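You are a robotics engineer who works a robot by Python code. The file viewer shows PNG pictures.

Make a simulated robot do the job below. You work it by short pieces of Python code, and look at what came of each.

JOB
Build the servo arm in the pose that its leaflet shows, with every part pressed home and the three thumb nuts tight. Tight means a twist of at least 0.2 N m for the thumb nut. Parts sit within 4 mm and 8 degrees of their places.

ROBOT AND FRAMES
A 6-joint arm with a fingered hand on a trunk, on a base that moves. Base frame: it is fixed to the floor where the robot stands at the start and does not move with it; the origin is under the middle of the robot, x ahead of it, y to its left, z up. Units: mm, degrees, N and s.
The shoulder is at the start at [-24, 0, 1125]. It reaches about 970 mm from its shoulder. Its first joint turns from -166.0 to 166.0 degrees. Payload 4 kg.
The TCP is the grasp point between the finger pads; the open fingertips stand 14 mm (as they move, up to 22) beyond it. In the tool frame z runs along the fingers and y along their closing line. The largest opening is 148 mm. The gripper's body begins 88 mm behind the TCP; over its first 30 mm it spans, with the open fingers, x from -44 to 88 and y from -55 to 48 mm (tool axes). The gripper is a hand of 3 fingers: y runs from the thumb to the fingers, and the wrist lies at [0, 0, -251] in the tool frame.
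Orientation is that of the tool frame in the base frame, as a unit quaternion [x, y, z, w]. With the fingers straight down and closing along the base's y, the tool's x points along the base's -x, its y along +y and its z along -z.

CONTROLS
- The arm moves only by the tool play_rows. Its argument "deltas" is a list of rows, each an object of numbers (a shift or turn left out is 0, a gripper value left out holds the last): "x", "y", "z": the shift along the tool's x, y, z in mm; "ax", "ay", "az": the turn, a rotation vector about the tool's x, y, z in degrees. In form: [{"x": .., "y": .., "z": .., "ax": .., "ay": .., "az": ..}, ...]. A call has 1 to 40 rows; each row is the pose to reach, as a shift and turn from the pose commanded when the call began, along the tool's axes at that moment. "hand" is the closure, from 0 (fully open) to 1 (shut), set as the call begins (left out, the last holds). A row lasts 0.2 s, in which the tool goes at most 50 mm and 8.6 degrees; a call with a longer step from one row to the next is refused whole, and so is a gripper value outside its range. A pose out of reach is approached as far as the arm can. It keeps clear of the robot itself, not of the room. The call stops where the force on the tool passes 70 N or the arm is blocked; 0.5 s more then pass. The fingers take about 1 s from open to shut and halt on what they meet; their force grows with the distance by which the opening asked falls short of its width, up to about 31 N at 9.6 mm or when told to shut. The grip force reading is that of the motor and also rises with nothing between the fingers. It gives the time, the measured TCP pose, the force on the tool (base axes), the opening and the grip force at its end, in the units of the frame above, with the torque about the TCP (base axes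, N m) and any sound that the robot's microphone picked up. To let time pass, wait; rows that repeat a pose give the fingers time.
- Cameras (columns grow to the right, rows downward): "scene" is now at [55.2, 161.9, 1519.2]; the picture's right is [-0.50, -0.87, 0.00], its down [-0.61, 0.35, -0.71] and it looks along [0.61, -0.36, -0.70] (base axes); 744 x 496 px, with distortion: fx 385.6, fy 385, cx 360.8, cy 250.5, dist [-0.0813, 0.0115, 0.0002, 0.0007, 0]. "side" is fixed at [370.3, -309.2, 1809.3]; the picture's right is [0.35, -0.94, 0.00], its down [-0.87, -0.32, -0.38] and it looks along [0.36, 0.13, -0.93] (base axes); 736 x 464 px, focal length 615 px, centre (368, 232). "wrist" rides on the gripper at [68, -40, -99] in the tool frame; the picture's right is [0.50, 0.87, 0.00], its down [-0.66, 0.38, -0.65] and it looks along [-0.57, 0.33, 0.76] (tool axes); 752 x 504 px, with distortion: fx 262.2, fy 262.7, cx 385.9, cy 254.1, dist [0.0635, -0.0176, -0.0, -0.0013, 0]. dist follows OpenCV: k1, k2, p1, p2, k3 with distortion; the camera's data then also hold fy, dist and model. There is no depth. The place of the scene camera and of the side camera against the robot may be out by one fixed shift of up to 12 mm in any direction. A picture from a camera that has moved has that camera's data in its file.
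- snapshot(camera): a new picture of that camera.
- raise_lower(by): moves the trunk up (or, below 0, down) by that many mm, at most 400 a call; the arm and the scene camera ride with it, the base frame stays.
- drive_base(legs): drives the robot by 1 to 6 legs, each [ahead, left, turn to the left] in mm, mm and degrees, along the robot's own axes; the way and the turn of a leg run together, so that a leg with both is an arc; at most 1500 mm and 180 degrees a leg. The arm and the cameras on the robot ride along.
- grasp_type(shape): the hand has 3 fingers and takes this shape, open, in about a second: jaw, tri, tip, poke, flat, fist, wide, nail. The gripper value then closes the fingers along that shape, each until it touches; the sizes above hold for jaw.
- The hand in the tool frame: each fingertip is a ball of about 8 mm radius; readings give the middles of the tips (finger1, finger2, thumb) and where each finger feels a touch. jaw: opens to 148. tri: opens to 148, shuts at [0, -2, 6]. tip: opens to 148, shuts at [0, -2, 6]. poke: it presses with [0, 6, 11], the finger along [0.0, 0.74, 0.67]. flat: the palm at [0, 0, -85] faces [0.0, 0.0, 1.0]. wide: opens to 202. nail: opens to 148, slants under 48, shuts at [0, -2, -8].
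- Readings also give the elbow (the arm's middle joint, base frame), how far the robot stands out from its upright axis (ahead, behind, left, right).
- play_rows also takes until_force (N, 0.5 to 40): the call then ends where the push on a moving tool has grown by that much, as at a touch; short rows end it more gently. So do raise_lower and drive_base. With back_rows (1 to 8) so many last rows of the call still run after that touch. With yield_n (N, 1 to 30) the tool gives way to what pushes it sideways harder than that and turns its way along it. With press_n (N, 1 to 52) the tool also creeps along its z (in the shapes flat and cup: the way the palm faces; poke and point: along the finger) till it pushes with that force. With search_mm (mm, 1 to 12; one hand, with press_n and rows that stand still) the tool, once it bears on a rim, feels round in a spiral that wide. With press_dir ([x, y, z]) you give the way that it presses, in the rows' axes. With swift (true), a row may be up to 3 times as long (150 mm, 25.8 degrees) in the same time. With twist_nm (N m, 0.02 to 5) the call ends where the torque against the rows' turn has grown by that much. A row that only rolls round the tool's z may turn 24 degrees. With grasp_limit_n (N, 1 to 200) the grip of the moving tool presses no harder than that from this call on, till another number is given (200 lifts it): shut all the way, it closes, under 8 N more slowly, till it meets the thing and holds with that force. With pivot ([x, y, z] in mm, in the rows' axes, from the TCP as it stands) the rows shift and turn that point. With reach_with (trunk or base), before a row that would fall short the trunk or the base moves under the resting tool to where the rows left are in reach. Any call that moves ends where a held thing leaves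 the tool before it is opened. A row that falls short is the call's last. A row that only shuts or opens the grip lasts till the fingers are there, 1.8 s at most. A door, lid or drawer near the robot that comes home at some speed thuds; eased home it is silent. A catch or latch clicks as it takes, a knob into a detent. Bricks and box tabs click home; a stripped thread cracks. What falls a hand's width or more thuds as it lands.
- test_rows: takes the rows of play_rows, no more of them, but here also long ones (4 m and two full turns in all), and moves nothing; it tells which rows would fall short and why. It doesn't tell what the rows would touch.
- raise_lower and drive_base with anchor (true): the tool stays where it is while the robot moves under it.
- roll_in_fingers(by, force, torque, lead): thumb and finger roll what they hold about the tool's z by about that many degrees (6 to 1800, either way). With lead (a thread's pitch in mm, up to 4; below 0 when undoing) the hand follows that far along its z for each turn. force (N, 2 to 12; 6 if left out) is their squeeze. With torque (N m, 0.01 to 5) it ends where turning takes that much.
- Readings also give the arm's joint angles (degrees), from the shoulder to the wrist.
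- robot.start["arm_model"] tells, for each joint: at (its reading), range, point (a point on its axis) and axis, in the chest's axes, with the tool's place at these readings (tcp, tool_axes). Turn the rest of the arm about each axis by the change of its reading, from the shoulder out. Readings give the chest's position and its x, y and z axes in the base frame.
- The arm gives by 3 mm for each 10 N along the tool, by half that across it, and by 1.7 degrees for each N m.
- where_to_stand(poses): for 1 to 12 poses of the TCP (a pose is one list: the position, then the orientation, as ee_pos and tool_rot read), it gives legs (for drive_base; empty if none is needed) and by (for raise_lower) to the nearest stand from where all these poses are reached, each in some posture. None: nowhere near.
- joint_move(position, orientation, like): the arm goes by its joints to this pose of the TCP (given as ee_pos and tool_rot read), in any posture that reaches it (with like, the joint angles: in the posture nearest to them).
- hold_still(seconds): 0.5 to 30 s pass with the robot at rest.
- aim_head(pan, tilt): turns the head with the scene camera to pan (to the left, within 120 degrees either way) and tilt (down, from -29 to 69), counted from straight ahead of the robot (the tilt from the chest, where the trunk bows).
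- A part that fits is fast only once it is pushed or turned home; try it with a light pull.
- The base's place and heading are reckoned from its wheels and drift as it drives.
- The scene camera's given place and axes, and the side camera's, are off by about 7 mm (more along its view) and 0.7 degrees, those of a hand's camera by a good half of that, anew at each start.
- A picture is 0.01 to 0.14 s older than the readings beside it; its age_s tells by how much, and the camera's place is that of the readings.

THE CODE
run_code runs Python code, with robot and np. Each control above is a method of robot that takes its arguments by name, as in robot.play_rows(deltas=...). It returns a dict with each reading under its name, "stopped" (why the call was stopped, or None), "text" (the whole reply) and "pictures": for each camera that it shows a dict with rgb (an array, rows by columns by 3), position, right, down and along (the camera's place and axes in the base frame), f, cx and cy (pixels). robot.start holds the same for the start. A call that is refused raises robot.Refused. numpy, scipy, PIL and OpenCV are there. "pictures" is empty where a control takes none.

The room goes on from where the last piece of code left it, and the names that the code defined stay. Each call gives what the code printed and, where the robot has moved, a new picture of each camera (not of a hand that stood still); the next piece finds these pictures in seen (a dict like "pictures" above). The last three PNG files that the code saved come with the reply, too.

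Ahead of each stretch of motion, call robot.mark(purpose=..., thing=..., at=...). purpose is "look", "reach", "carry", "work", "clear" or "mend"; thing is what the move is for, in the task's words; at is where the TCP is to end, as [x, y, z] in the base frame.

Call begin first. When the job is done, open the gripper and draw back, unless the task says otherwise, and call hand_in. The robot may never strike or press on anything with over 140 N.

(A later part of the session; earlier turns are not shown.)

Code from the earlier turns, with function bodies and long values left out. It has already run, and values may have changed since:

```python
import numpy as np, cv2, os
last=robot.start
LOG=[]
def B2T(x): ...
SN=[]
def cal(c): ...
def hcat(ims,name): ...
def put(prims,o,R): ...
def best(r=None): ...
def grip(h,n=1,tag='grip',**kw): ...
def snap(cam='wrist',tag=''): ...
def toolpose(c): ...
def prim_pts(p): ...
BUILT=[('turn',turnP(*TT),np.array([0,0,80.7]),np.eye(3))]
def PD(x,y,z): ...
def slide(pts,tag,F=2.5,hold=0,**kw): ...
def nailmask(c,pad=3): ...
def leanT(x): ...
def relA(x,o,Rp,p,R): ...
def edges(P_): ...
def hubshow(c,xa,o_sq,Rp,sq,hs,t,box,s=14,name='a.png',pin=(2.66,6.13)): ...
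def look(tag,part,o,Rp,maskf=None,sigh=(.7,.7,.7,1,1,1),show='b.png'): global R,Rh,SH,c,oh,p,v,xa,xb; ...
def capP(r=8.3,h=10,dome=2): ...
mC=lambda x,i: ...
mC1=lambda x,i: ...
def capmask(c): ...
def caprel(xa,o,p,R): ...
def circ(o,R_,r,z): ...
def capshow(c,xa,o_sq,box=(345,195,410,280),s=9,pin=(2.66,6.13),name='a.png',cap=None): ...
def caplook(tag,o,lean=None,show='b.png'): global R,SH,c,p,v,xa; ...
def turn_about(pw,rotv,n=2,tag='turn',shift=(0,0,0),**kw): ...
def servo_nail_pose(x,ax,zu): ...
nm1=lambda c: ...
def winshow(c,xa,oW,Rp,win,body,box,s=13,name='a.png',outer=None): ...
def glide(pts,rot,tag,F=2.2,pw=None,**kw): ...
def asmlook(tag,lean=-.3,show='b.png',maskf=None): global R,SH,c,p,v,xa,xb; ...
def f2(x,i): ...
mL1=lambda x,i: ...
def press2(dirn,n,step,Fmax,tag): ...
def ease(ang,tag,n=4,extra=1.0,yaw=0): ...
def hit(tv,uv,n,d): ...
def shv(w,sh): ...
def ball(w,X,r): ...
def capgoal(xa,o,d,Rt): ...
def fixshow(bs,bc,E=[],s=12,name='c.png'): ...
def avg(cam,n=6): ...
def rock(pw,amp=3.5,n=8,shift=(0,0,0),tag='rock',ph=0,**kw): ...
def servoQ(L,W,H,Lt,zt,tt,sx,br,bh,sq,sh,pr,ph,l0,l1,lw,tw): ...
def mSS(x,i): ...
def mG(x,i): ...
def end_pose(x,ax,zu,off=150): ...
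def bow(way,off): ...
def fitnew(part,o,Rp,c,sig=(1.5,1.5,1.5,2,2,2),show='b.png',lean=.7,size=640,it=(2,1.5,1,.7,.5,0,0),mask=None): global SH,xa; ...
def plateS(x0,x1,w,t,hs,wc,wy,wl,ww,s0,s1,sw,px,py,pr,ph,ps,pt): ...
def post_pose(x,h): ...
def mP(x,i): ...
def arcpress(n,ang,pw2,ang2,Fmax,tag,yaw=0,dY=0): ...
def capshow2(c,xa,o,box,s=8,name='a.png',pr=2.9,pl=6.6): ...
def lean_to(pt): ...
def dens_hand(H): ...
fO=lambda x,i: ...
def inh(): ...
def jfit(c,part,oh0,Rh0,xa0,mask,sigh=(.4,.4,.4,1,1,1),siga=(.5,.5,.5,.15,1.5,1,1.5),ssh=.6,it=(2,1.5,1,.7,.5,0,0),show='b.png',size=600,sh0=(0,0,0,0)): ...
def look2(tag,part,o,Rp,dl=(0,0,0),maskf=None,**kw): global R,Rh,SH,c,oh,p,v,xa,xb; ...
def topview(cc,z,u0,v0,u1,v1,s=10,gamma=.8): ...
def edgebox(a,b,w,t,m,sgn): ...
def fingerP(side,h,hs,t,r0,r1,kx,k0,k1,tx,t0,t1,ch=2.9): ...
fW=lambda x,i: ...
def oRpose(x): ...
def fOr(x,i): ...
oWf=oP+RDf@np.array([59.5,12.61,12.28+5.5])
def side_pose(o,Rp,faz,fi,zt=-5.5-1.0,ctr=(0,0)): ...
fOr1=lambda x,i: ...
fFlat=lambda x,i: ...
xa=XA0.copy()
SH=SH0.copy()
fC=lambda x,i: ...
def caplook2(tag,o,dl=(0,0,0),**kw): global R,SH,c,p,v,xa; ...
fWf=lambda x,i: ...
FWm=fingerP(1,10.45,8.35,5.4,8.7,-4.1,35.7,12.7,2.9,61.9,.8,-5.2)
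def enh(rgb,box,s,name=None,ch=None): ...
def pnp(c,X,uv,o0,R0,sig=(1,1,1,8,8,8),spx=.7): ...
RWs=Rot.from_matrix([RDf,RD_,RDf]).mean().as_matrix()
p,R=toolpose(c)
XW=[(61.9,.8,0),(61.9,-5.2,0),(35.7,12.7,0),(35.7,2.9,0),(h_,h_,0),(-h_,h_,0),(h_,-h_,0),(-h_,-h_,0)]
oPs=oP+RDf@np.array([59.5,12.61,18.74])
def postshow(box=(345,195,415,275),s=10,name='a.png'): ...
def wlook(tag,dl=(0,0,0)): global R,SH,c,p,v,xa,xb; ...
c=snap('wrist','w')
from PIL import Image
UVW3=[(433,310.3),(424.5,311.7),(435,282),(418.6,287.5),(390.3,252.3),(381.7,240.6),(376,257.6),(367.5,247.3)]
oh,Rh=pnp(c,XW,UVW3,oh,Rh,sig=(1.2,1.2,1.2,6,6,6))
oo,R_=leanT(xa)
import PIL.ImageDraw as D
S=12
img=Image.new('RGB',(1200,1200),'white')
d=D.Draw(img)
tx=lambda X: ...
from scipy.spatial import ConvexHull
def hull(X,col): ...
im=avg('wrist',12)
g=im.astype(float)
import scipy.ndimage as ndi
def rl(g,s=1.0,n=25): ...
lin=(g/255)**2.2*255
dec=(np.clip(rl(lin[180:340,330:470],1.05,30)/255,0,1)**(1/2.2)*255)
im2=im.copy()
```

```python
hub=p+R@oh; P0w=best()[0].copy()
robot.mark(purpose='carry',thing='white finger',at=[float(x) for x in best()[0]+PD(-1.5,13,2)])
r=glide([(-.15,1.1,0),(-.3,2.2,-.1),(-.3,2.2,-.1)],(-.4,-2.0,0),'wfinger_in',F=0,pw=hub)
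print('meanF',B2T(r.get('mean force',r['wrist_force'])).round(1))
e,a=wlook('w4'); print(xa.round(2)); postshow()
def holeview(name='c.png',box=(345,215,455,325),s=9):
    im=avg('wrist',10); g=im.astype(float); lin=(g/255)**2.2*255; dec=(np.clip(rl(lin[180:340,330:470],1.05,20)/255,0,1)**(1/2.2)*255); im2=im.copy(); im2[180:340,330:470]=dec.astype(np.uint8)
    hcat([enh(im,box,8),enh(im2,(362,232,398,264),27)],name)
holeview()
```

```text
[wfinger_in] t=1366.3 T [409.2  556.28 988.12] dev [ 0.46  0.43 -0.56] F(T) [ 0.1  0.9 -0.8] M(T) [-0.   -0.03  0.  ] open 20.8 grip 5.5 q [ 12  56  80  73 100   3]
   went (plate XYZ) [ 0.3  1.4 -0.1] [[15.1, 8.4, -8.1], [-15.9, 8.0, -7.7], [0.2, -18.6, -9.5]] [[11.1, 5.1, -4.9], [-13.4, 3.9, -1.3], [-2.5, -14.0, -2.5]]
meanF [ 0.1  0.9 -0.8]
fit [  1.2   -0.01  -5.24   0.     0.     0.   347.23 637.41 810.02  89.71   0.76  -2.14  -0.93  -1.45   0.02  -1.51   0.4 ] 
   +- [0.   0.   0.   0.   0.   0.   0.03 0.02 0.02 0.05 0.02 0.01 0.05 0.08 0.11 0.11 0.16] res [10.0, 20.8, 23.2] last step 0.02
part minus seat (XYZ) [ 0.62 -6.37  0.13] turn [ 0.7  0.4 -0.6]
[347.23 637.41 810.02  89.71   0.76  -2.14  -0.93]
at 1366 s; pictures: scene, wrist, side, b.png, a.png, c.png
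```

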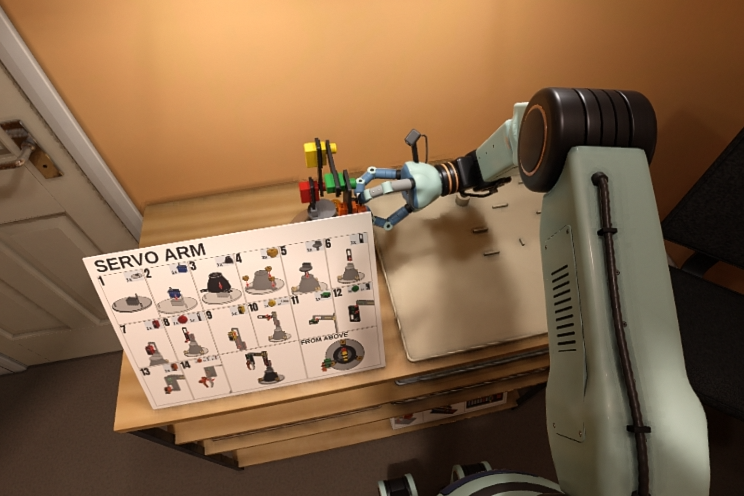

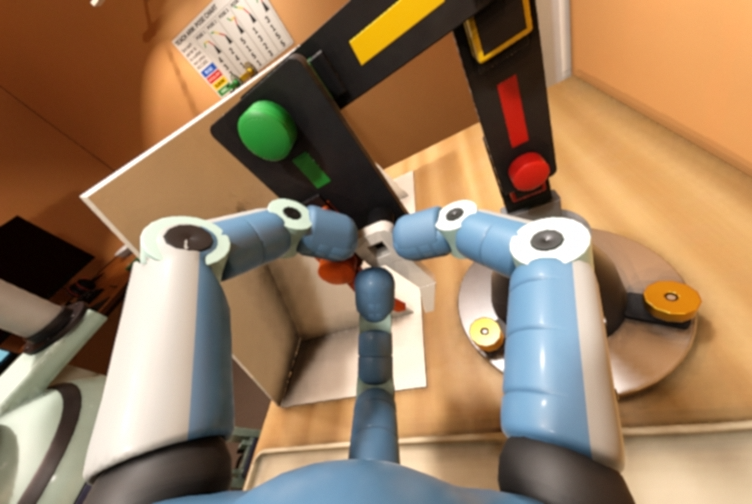

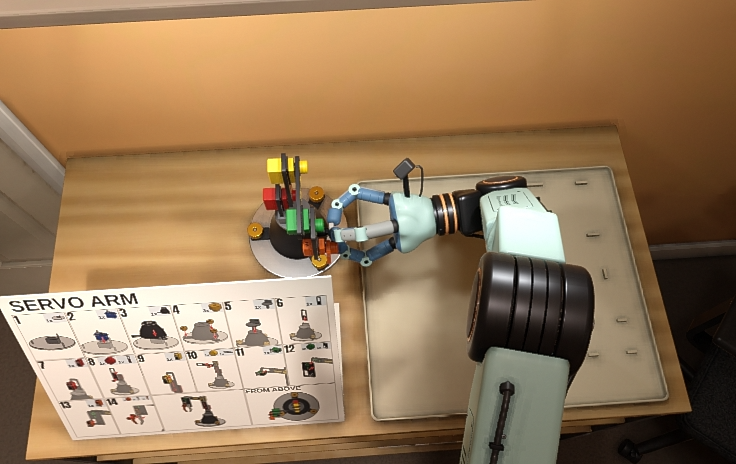

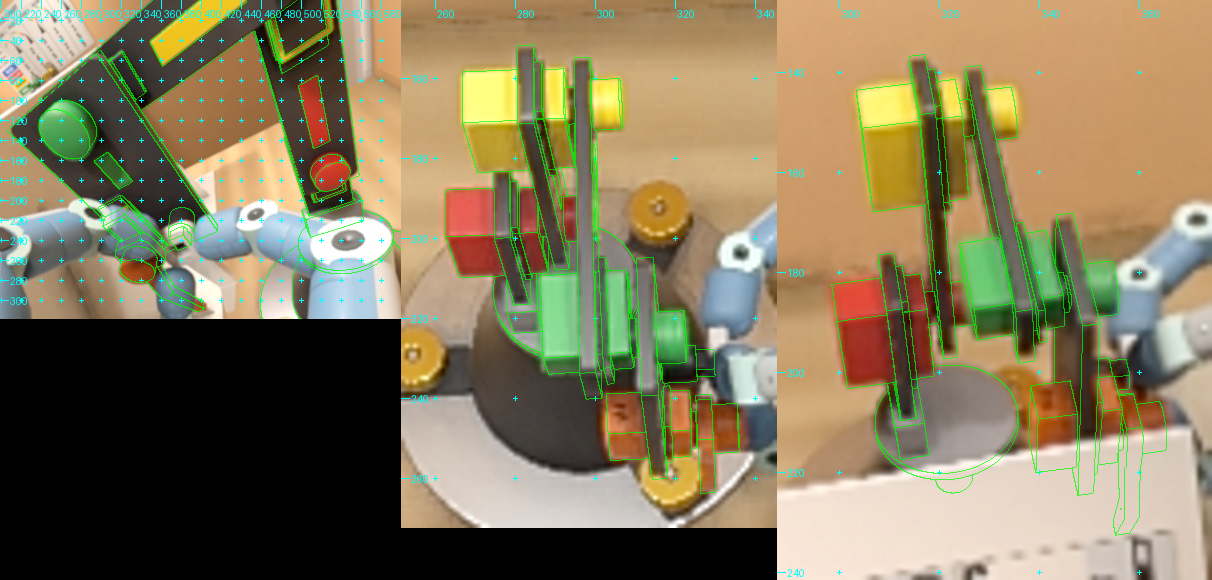

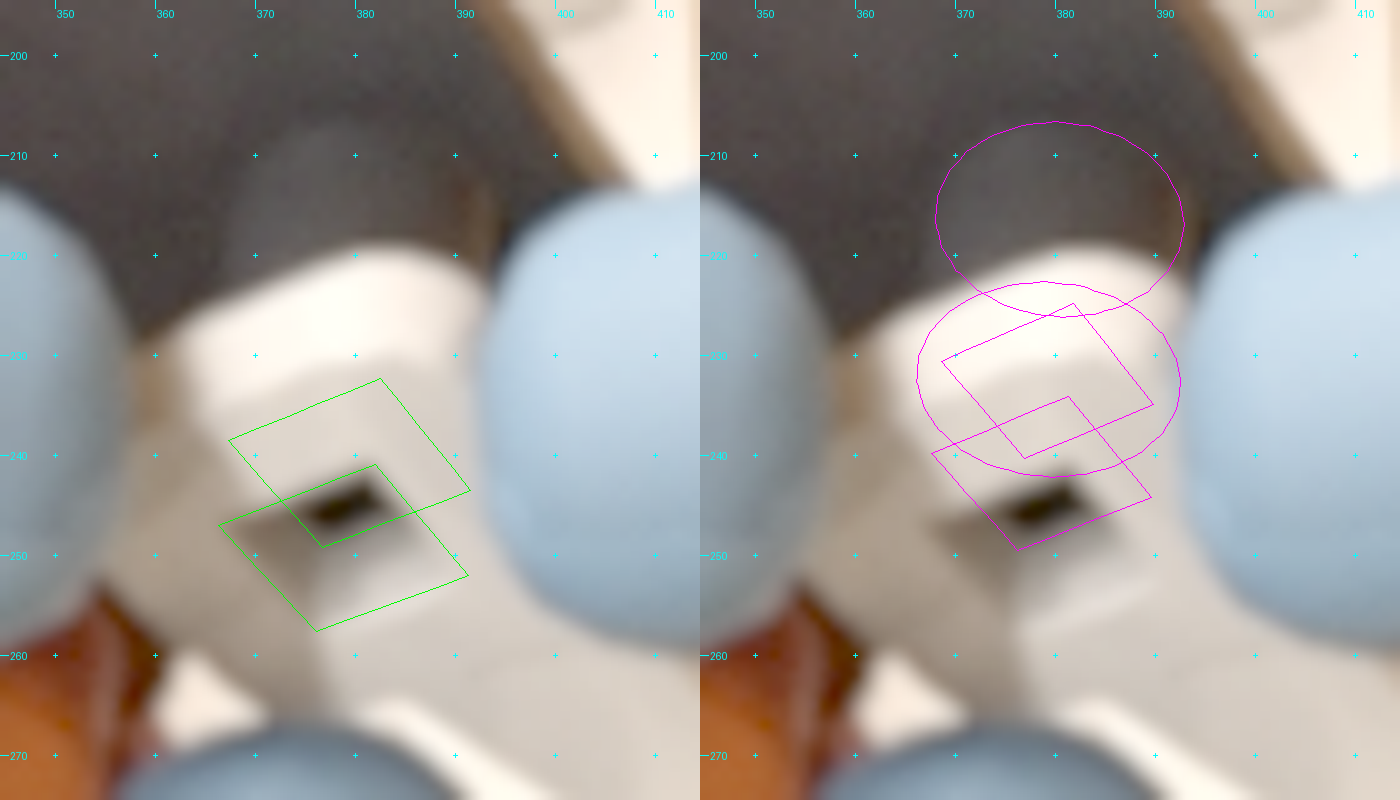

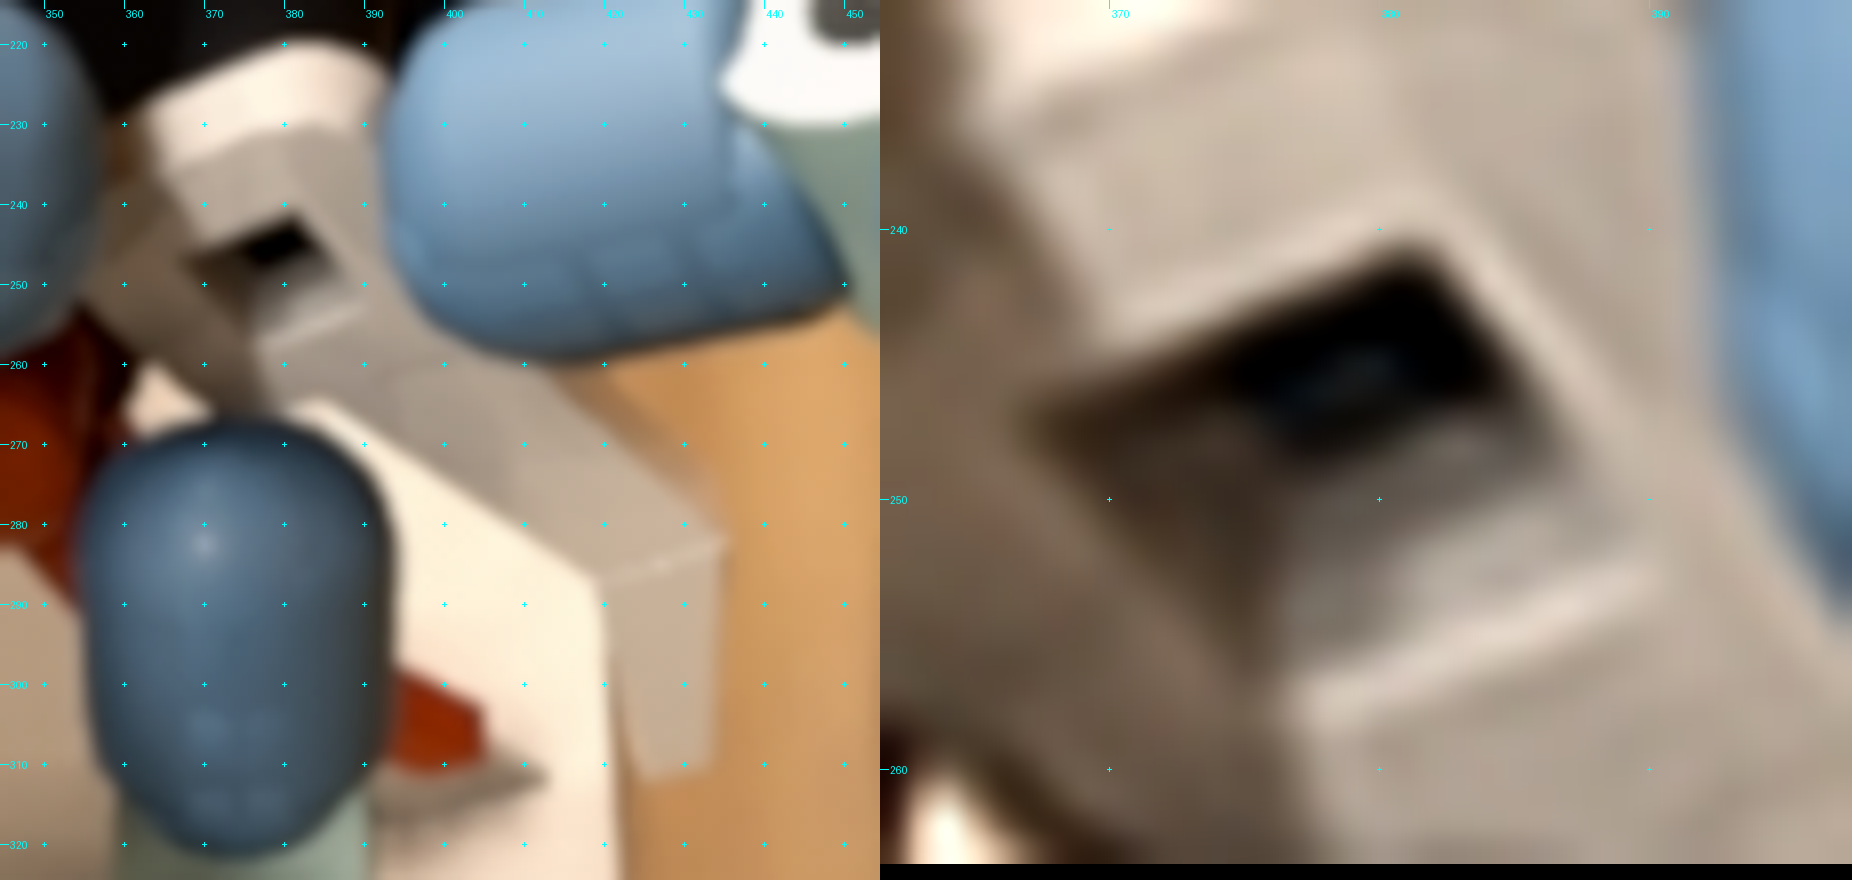

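```python
r=slide([(-.3,1,0),(-.5,2,0),(-.7,3,.1)],'wfinger_in2',F=0,hold=1)
e,a=wlook('w5'); print(xa.round(2)); postshow(); holeview()
```

```text
[wfinger_in2] t=1367.2 T [405.44 554.93 987.75] dev [-0.3  -0.23 -1.04] F(T) [ 0.4  0.4 -0.3] M(T) [-0.01 -0.03 -0.02] open 20.8 grip 5.0 q [11 56 81 74 99  3]
   went (plate XYZ) [-1.4  3.8 -0.4]
fit [  1.2   -0.01  -5.24   0.     0.     0.   347.   637.28 810.11  89.91   0.84  -2.32  -1.41  -1.    -0.01  -1.     0.4 ] 
   +- [0.   0.   0.   0.   0.   0.   0.03 0.02 0.02 0.05 0.02 0.01 0.05 0.08 0.11 0.1  0.16] res [9.1, 21.2, 23.1] last step 0.04
part minus seat (XYZ) [-0.   -3.07  0.22] turn [ 0.5  0.5 -0.3]
[347.   637.28 810.11  89.91   0.84  -2.32  -1.41]
at 1367 s; pictures: scene, wrist, side, b.png, a.png, c.png
```

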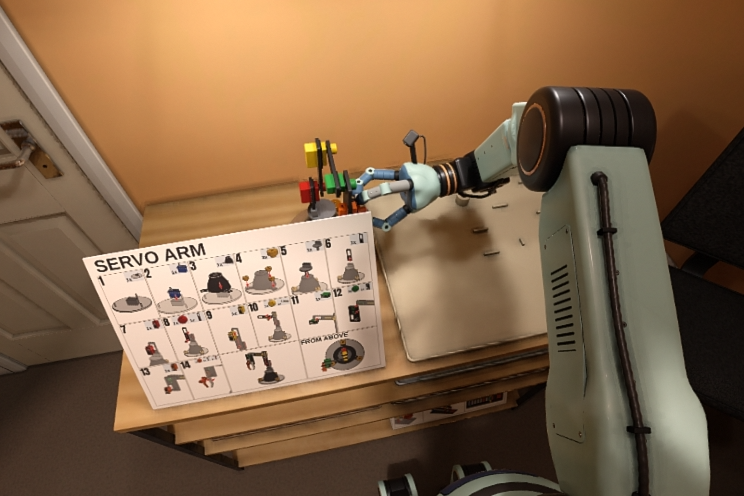

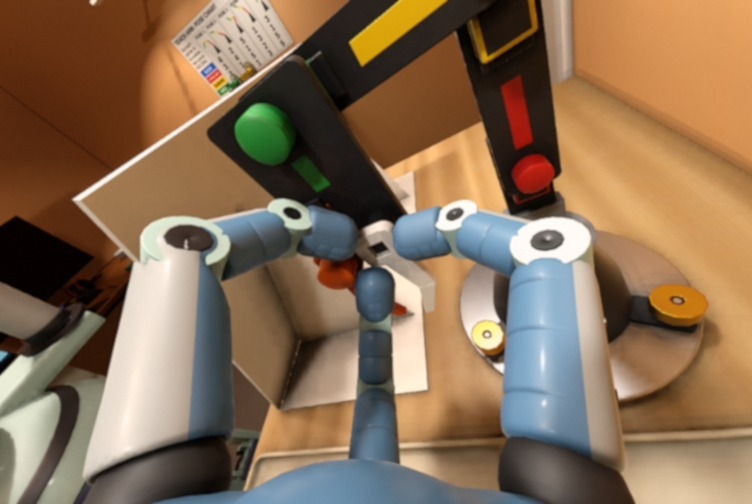

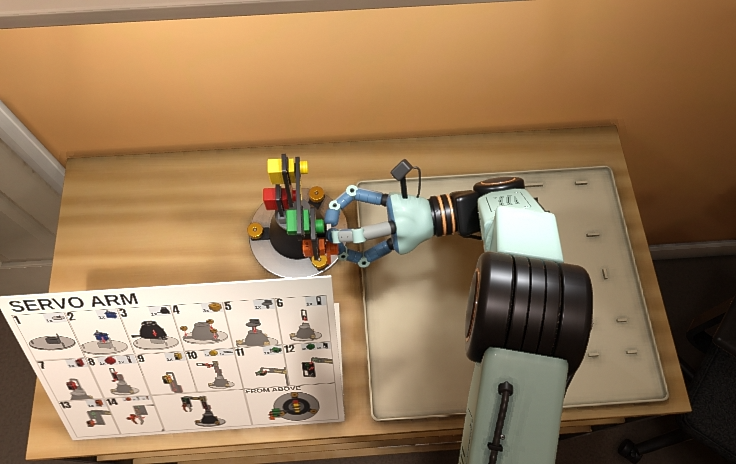

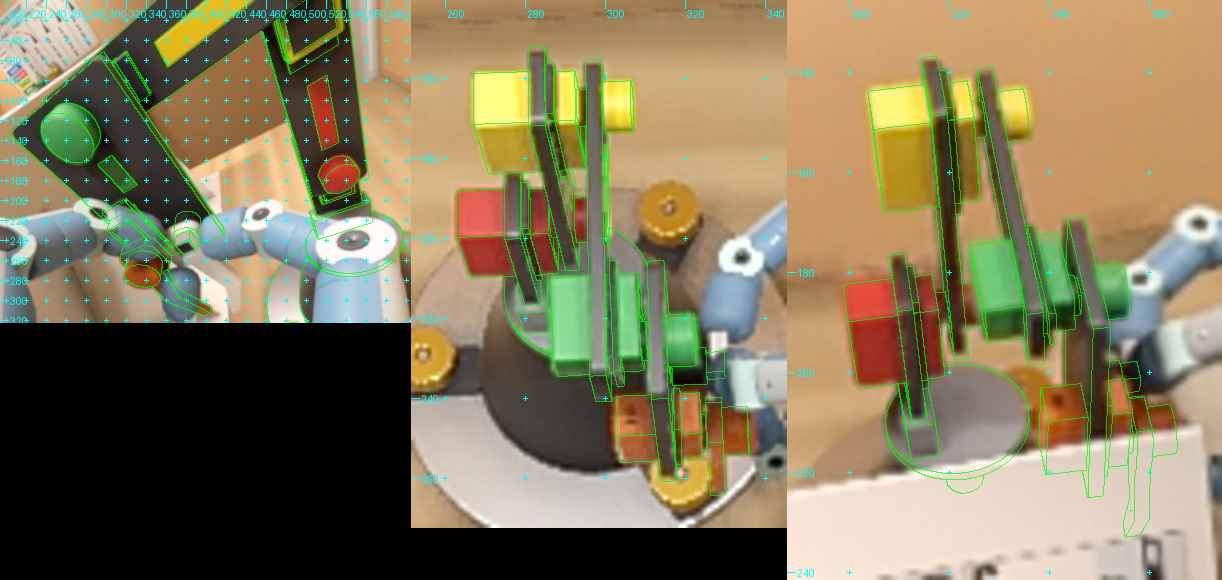

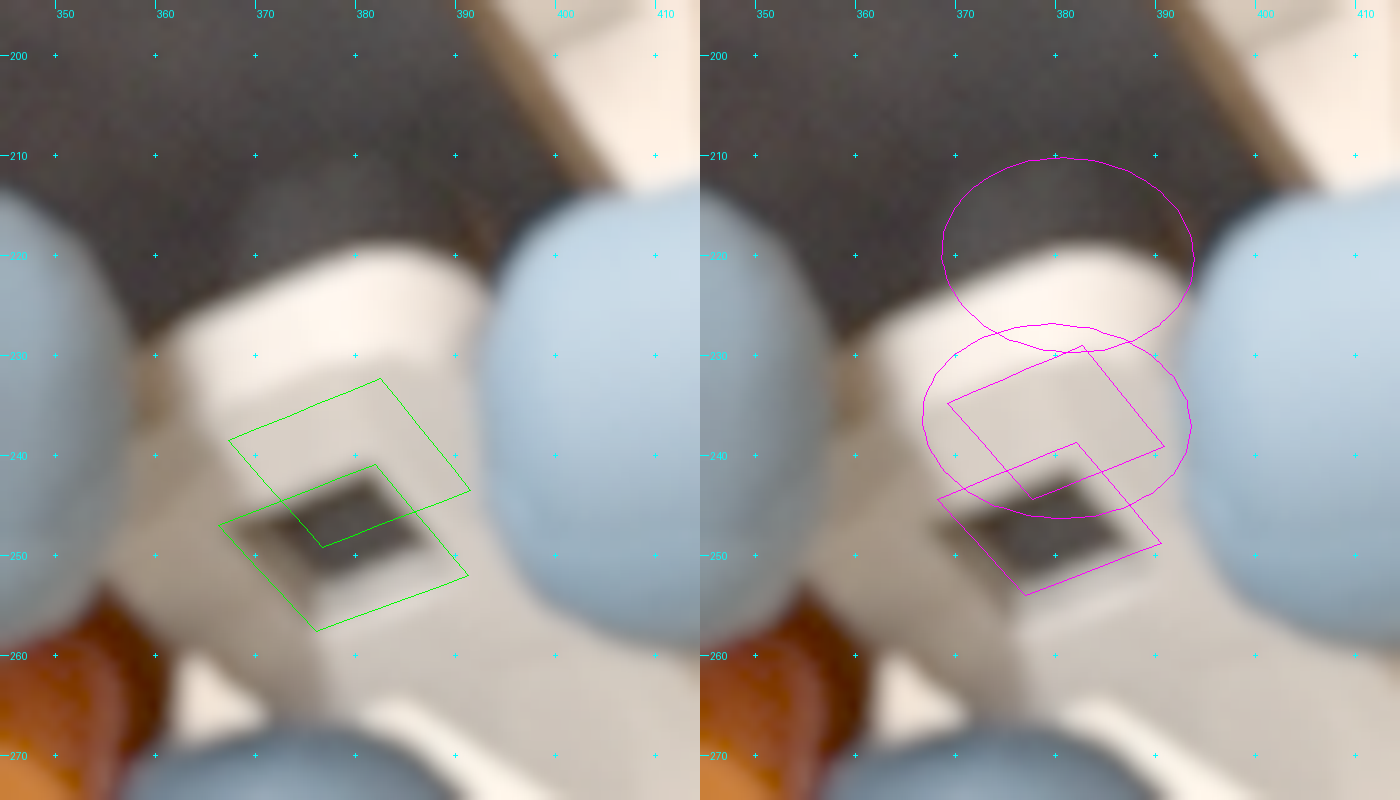

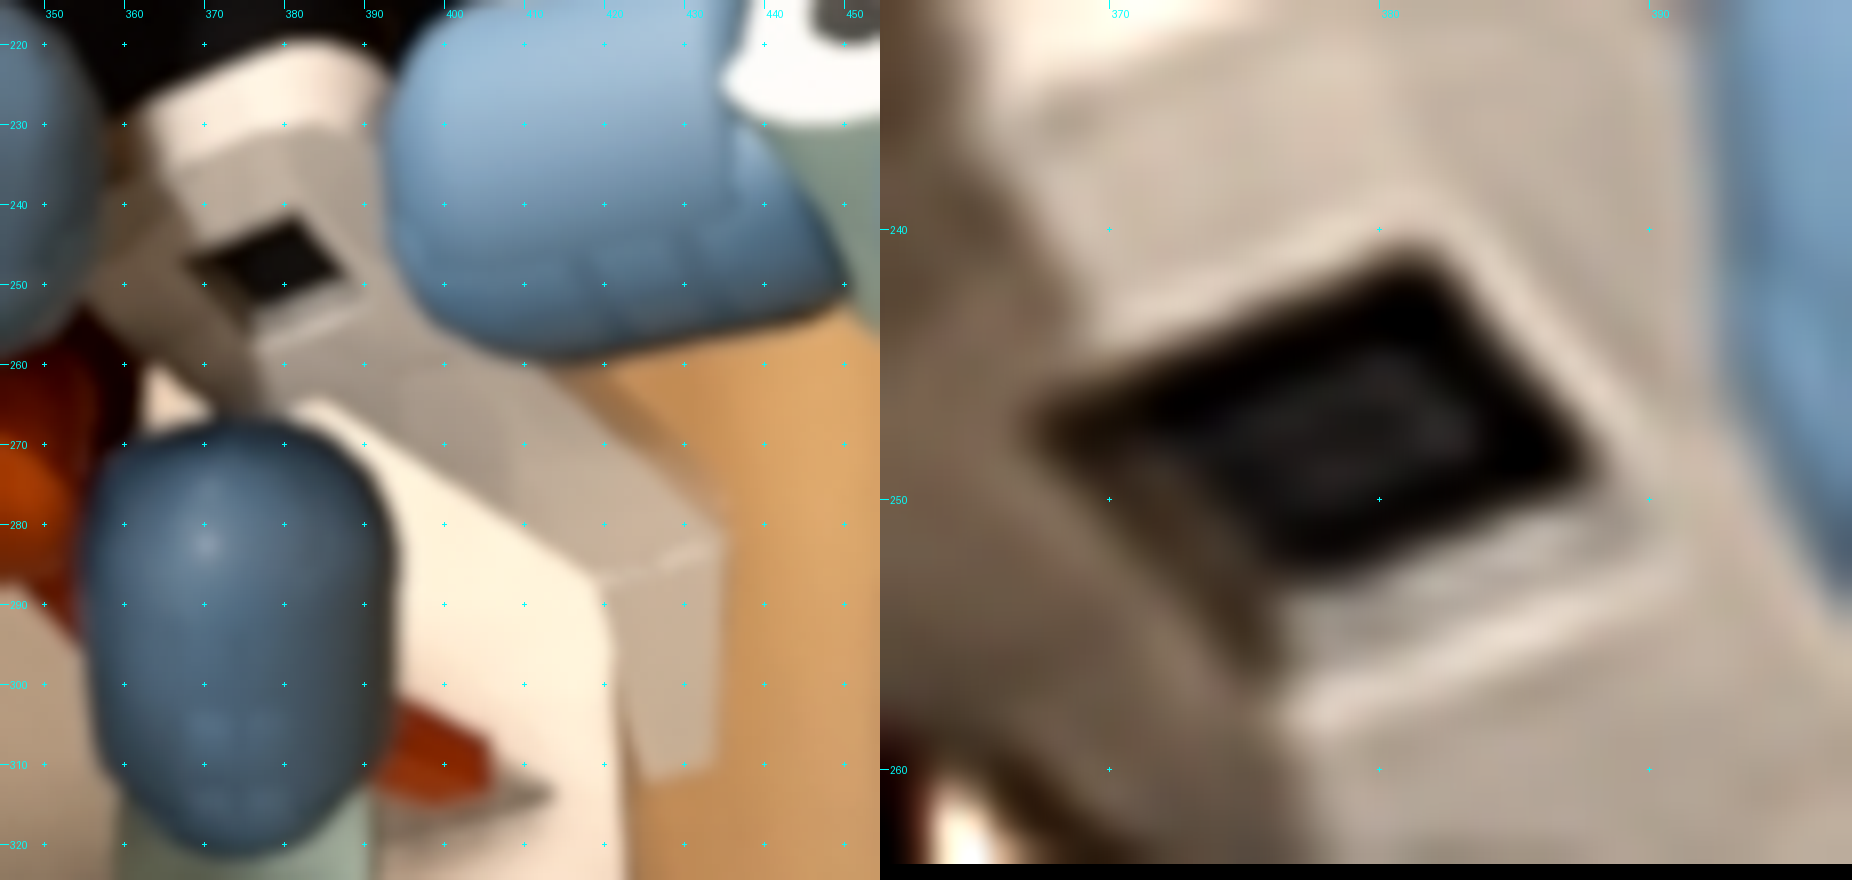

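```python
robot.mark(purpose='work',thing='white finger',at=[float(x) for x in best()[0]+PD(-1,10,1.8)])
r=slide([(0,1.2,0),(0,2.4,.1),(0,3.6,.2)],'wfinger_in3',F=0,hold=0)
dn=PD(-.12,1,.3); dn/=np.linalg.norm(dn)
if 'heard' not in r: r=press2(dn,8,1.3,4.2,'wfinger_press')
print(r.get('heard'),r['fingertips'],r.get('touch'))
e,a=wlook('w6',dl=(-2,0,-.5)); print(xa.round(2)); postshow(); holeview()
```

```text
[wfinger_in3] t=1368.1 T [402.89 554.79 988.15] dev [ 0.75 -0.38 -0.84] F(T) [-0.1 -0.   0.2] M(T) [-0.01  0.02 -0.05] open 20.5 grip 5.2 q [11 56 81 74 99  3]
   went (plate XYZ) [-0.2  2.6  0.4]
went 1.2 F 0.9 [ 1.  -0.   0.1] [ 1.  -0.   0.1]  
went 3.1 F 0.2 [ 0.3 -0.4  0.1] [ 0.3 -0.4  0.1]  
went 2.8 F 0.8 [ 1.  -0.2  0.5] [ 1.  -0.2  0.5]  
went 6.2 F 1.0 [1.  1.2 0.2] [1.  1.2 0.2]  
went 6.3 F 1.8 [ 2.2 -0.1  0.7] [ 2.2 -0.1  0.7]  
went 7.5 F 2.6 [3.  0.6 1.3] [3.  0.6 1.3] snap 
snap [[16.4, 7.5, -9.2], [-15.6, 8.3, -9.3], [-0.3, -18.9, -7.7]] [[10.2, 6.7, -2.4], [-13.7, 2.9, -1.6], [-2.1, -14.2, -2.8]]
fit [  1.2   -0.01  -5.24   0.     0.     0.   346.9  637.5  809.95  89.66  -2.01  -2.21  -2.5   -1.07   0.26  -1.36   0.49] 
   +- [0.   0.   0.   0.   0.   0.   0.04 0.02 0.02 0.05 0.02 0.01 0.05 0.08 0.12 0.1  0.15] res [9.9, 22.1, 22.5] last step 0.07
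part minus seat (XYZ) [ 0.46  0.01 -0.75] turn [3.5 0.5 0.9]
[346.9  637.5  809.95  89.66  -2.01  -2.21  -2.5 ]
at 1371 s; pictures: scene, wrist, side, b.png, a.png, c.png
```

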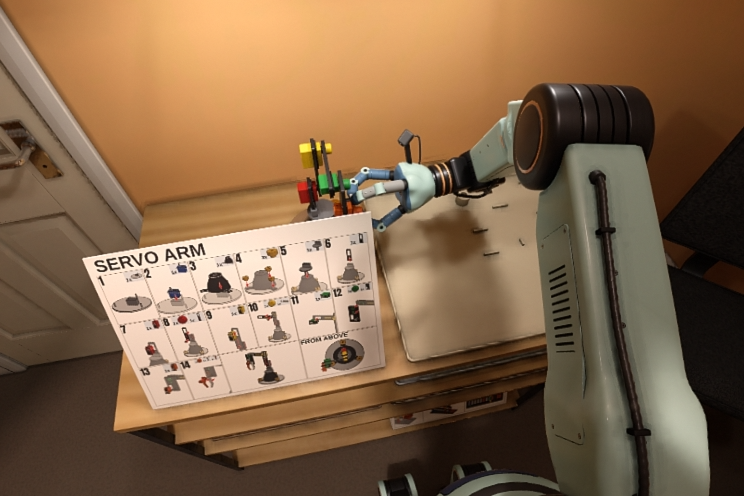

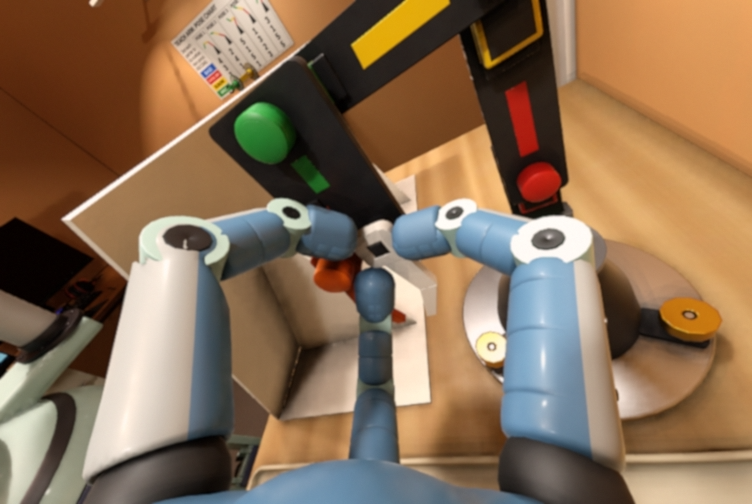

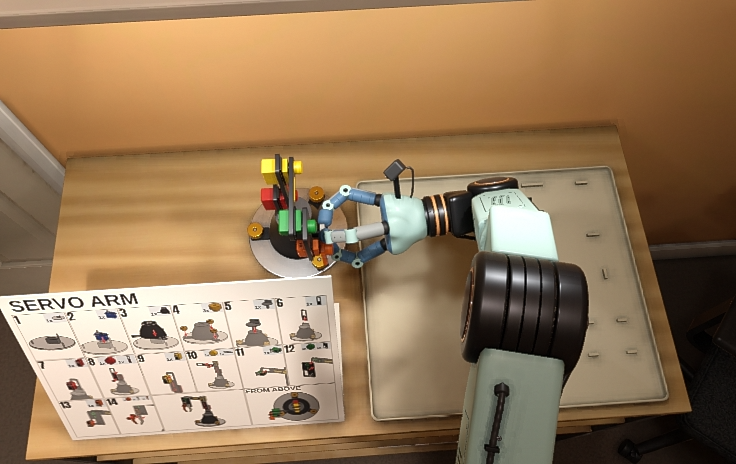

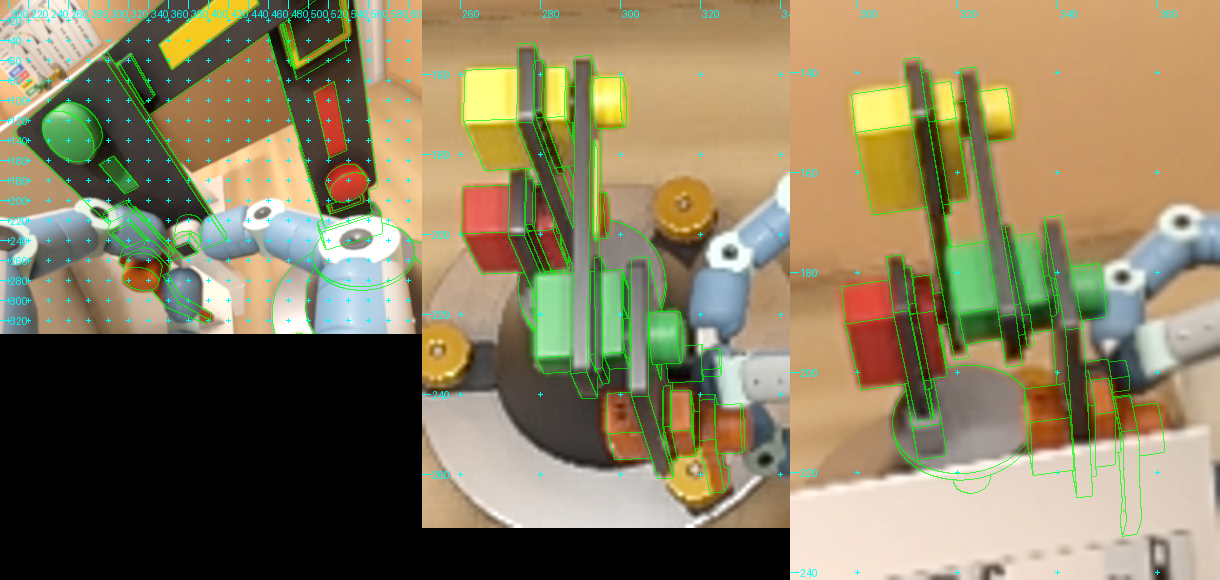

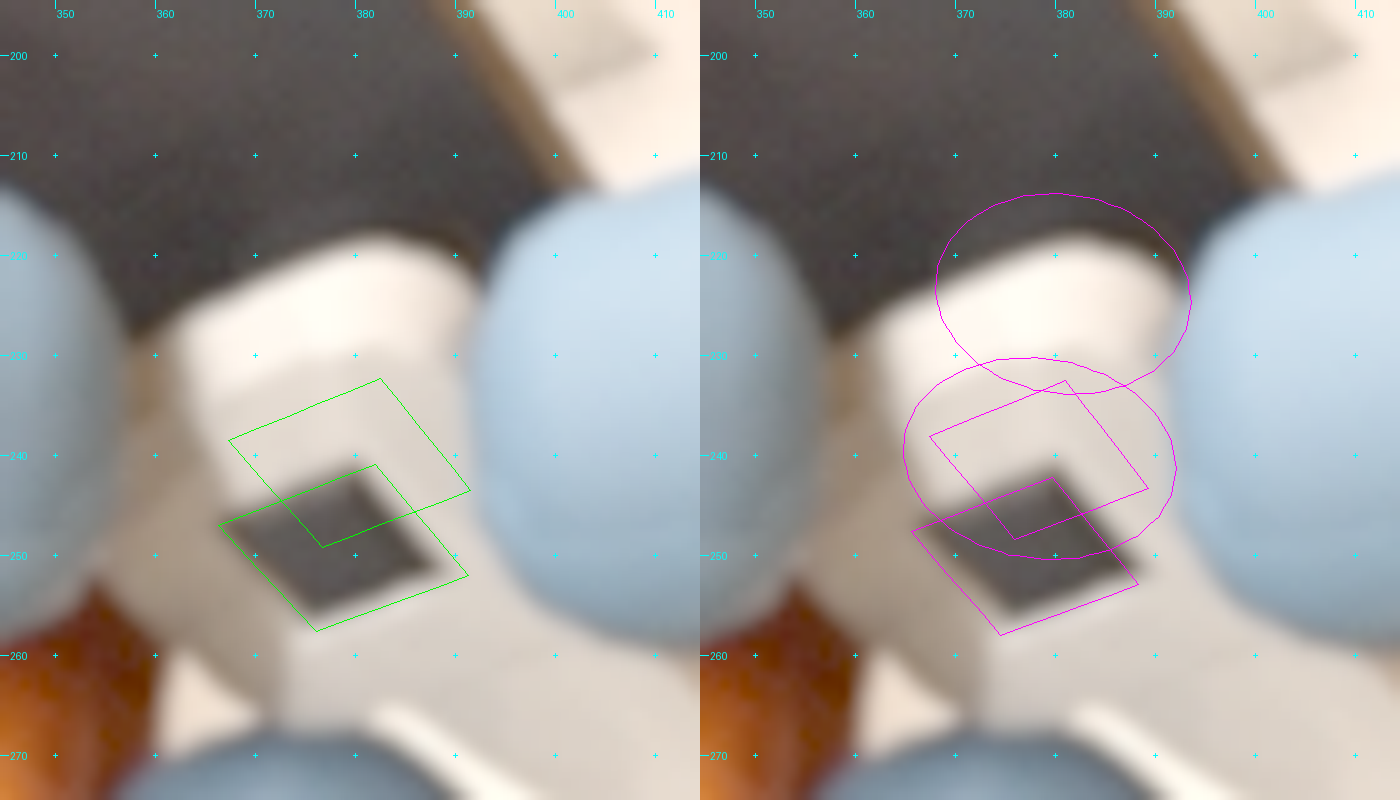

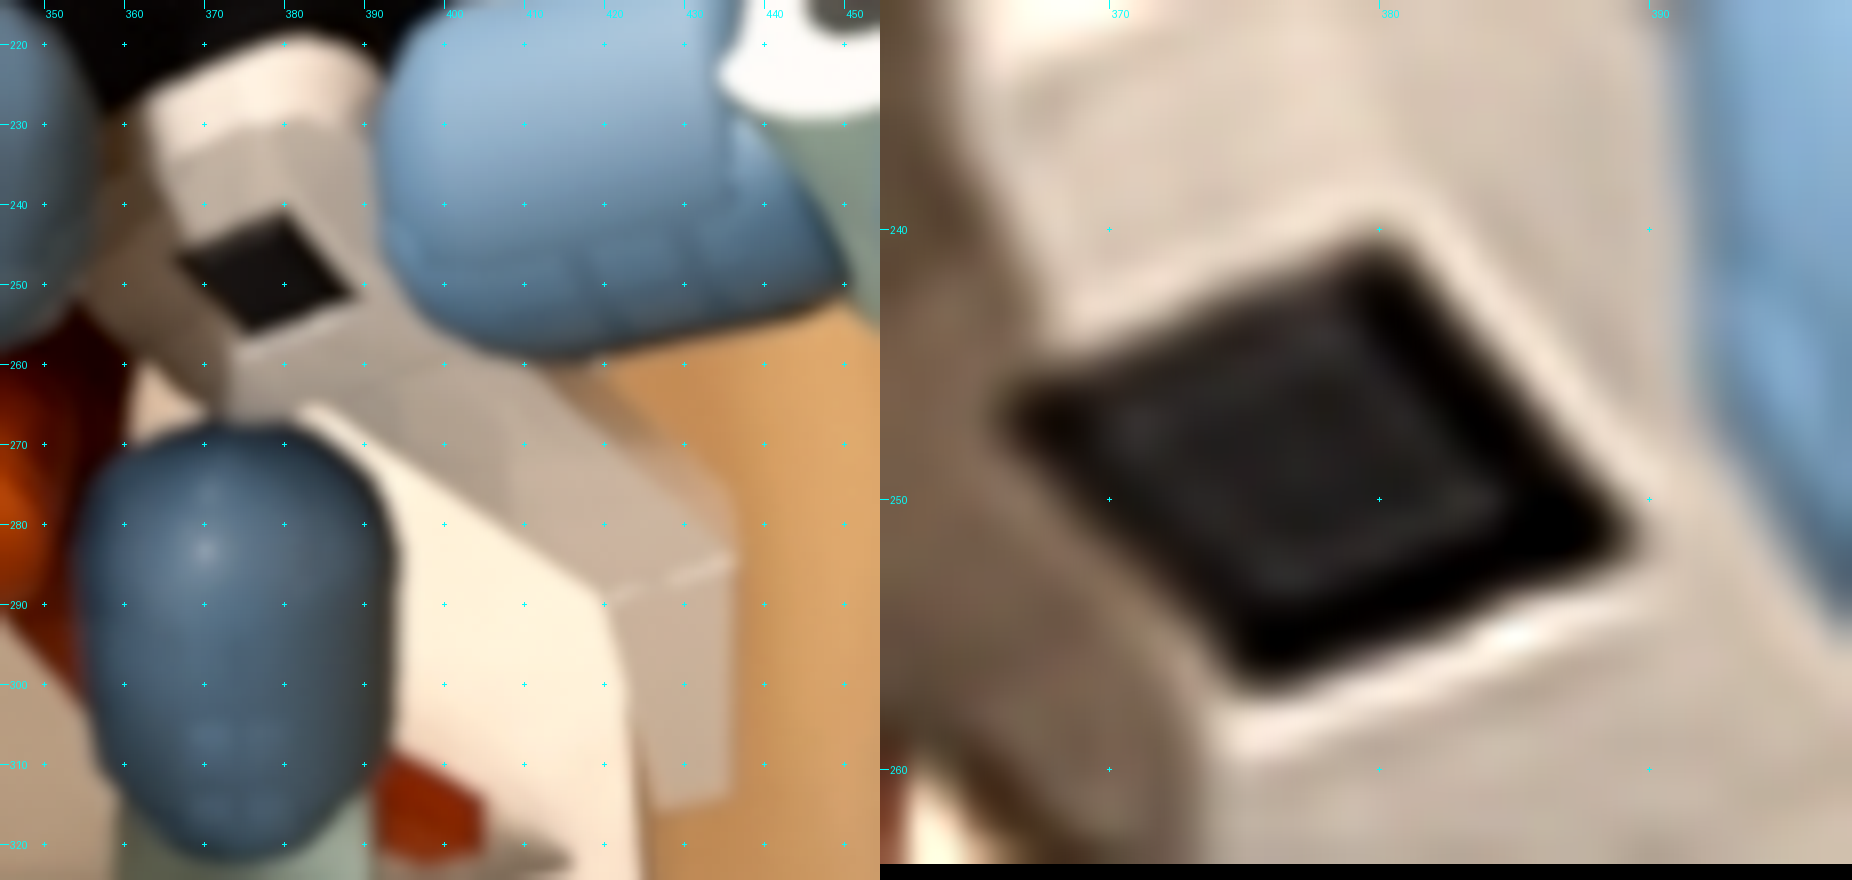

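```python
robot.mark(purpose='clear',thing='white finger',at=[float(x) for x in best()[0]+PD(1,-50,-2)])
r=ease(2.7,'wfinger_ease',n=4,extra=.8,yaw=1.3)
r=grip(.82,tag='wfinger_open')
r=slide([(0,-3,0),(0,-9,0),(0,-19,0),(0,-32,0),(0,-43,0),(0,-48,0)],'wfinger_off',F=0)
c=snap('wrist','done1'); v=cal(c); p,R=toolpose(c)
BUILT.append(('wfinger',FWm,np.array(oWf),RWs)) if BUILT[-1][0]!='wfinger' else None
x0=xa.copy(); x0[4:7]=[1.1,-2.2,-.8]
_,_,xa,SH=jfit(c,None,oh,Rh,x0,nailmask(c,2),sh0=SH); print(xa.round(2))
```

```text
[wfinger_ease] t=1372.5 T [402.23 555.38 986.86] dev [ 0.61 -0.42 -1.12] F(T) [ 1.7 -0.1  1. ] M(T) [-0.   -0.01 -0.04] open 21.1 grip 6.8 q [ 11  58  79  74 102   2]
[wfinger_open] t=1373.3 T [401.47 555.76 987.07] dev [-0.15 -0.05 -0.91] F(T) [ 0.6 -0.2  0.3] M(T) [-0.01  0.03  0.01] open 24.7 grip 0.1 q [ 11  58  79  74 102   2]
   meanF(T) [ 0.7  -0.24  0.91]
   tips [[17.7, 8.5, -9.2], [-18.3, 9.8, -8.9], [0.1, -20.4, -8.0]] touch None
[wfinger_off] t=1375.0 T [449.84 555.43 986.45] dev [ 0.23 -0.09 -1.54] F(T) [0.6 0.6 0.3] M(T) [-0.04 -0.01 -0.01] open 26.4 grip 0.1 q [ 15  60  75  72 105   4]
   went (plate XYZ) [ -0.  -48.4  -0.6]
fit [  1.2   -0.01  -5.24   0.     0.     0.   347.43 636.95 809.09  89.67   1.02  -2.26  -0.71  -1.54  -0.63  -1.38  -0.54] 
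   +- [0.   0.   0.   0.   0.   0.   0.03 0.02 0.02 0.05 0.02 0.01 0.05 0.08 0.11 0.1  0.16] res [10.1, 20.8, 22.8] last step 0.02
[347.43 636.95 809.09  89.67   1.02  -2.26  -0.71]
at 1375 s; pictures: scene, wrist, side, b.png
```

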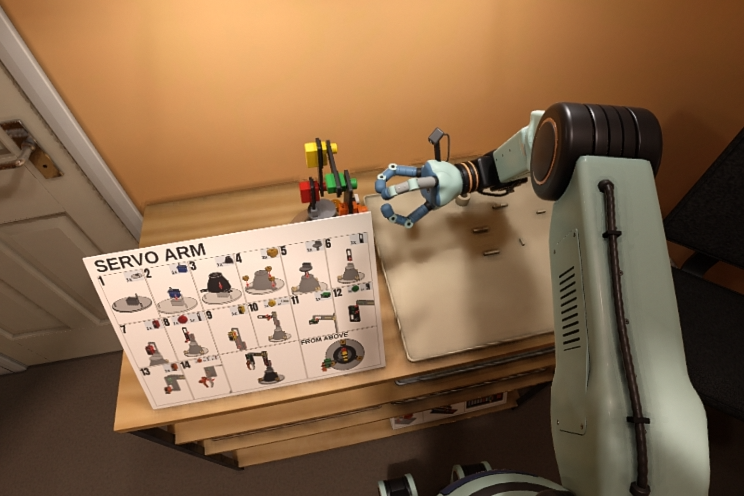

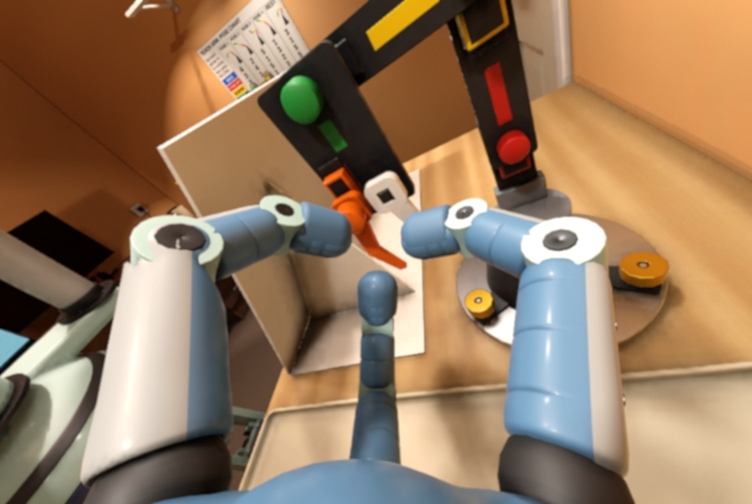

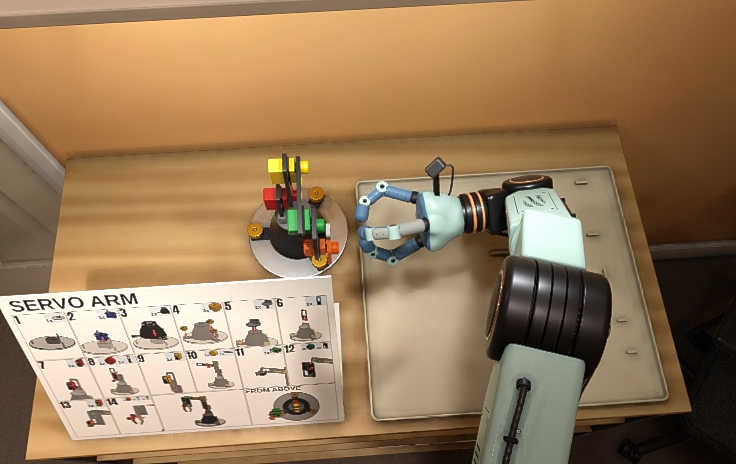

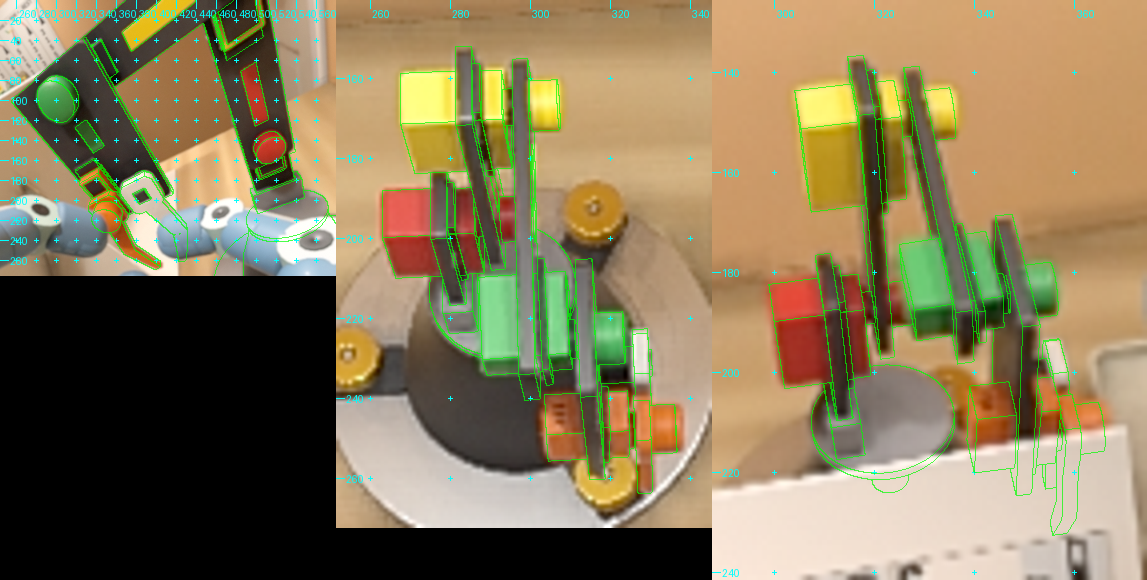

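```python
for L in LOG:
    if 'heard' in L: print(L['tag'],round(L['time_s']),L['heard'],B2T(L['wrist_force']).round(1))
print(len(SN), list(SN.keys())[:400] if isinstance(SN,dict) else type(SN))
```

```text
blue9 62 snap [ 0.3  0.3 -2.7]
rel 65 pop [ 0.5 -0.3  0. ]
touch 98 snap [-0.5 -0.2  1.3]
wiggle 909 snap [-0.3 -1.8  5.3]
red_press 981 snap [ 3.4 -0.4 -0.4]
rlink_press 1007 snap [ 2.5 -0.8 -1. ]
rcap_off 1029 snap [-0.4 -0.6 -1.2]
yel_press 1055 snap [ 3.5 -0.2  2.7]
ylink_press 1084 snap [ 3.8 -0.1  0.7]
ycap_ease 1137 snap [ 1.4 -1.  -0.3]
green_press 1166 snap [ 2.2  0.1 -0.2]
plate_press 1189 snap [ 1.1  0.9 -0.7]
gcap_ease 1228 snap [-0.1  0.   0.1]
orange_press 1280 snap [2.9 0.4 0.5]
ofinger_press 1311 snap [ 2.5 -0.6  1. ]
ocap_touch 1343 snap [ 0.9 -0.1 -0.9]
wfinger_press 1371 snap [3.  0.6 1.3]
626 <class 'list'>
at 1375 s; pictures: none, as the robot has not moved
```

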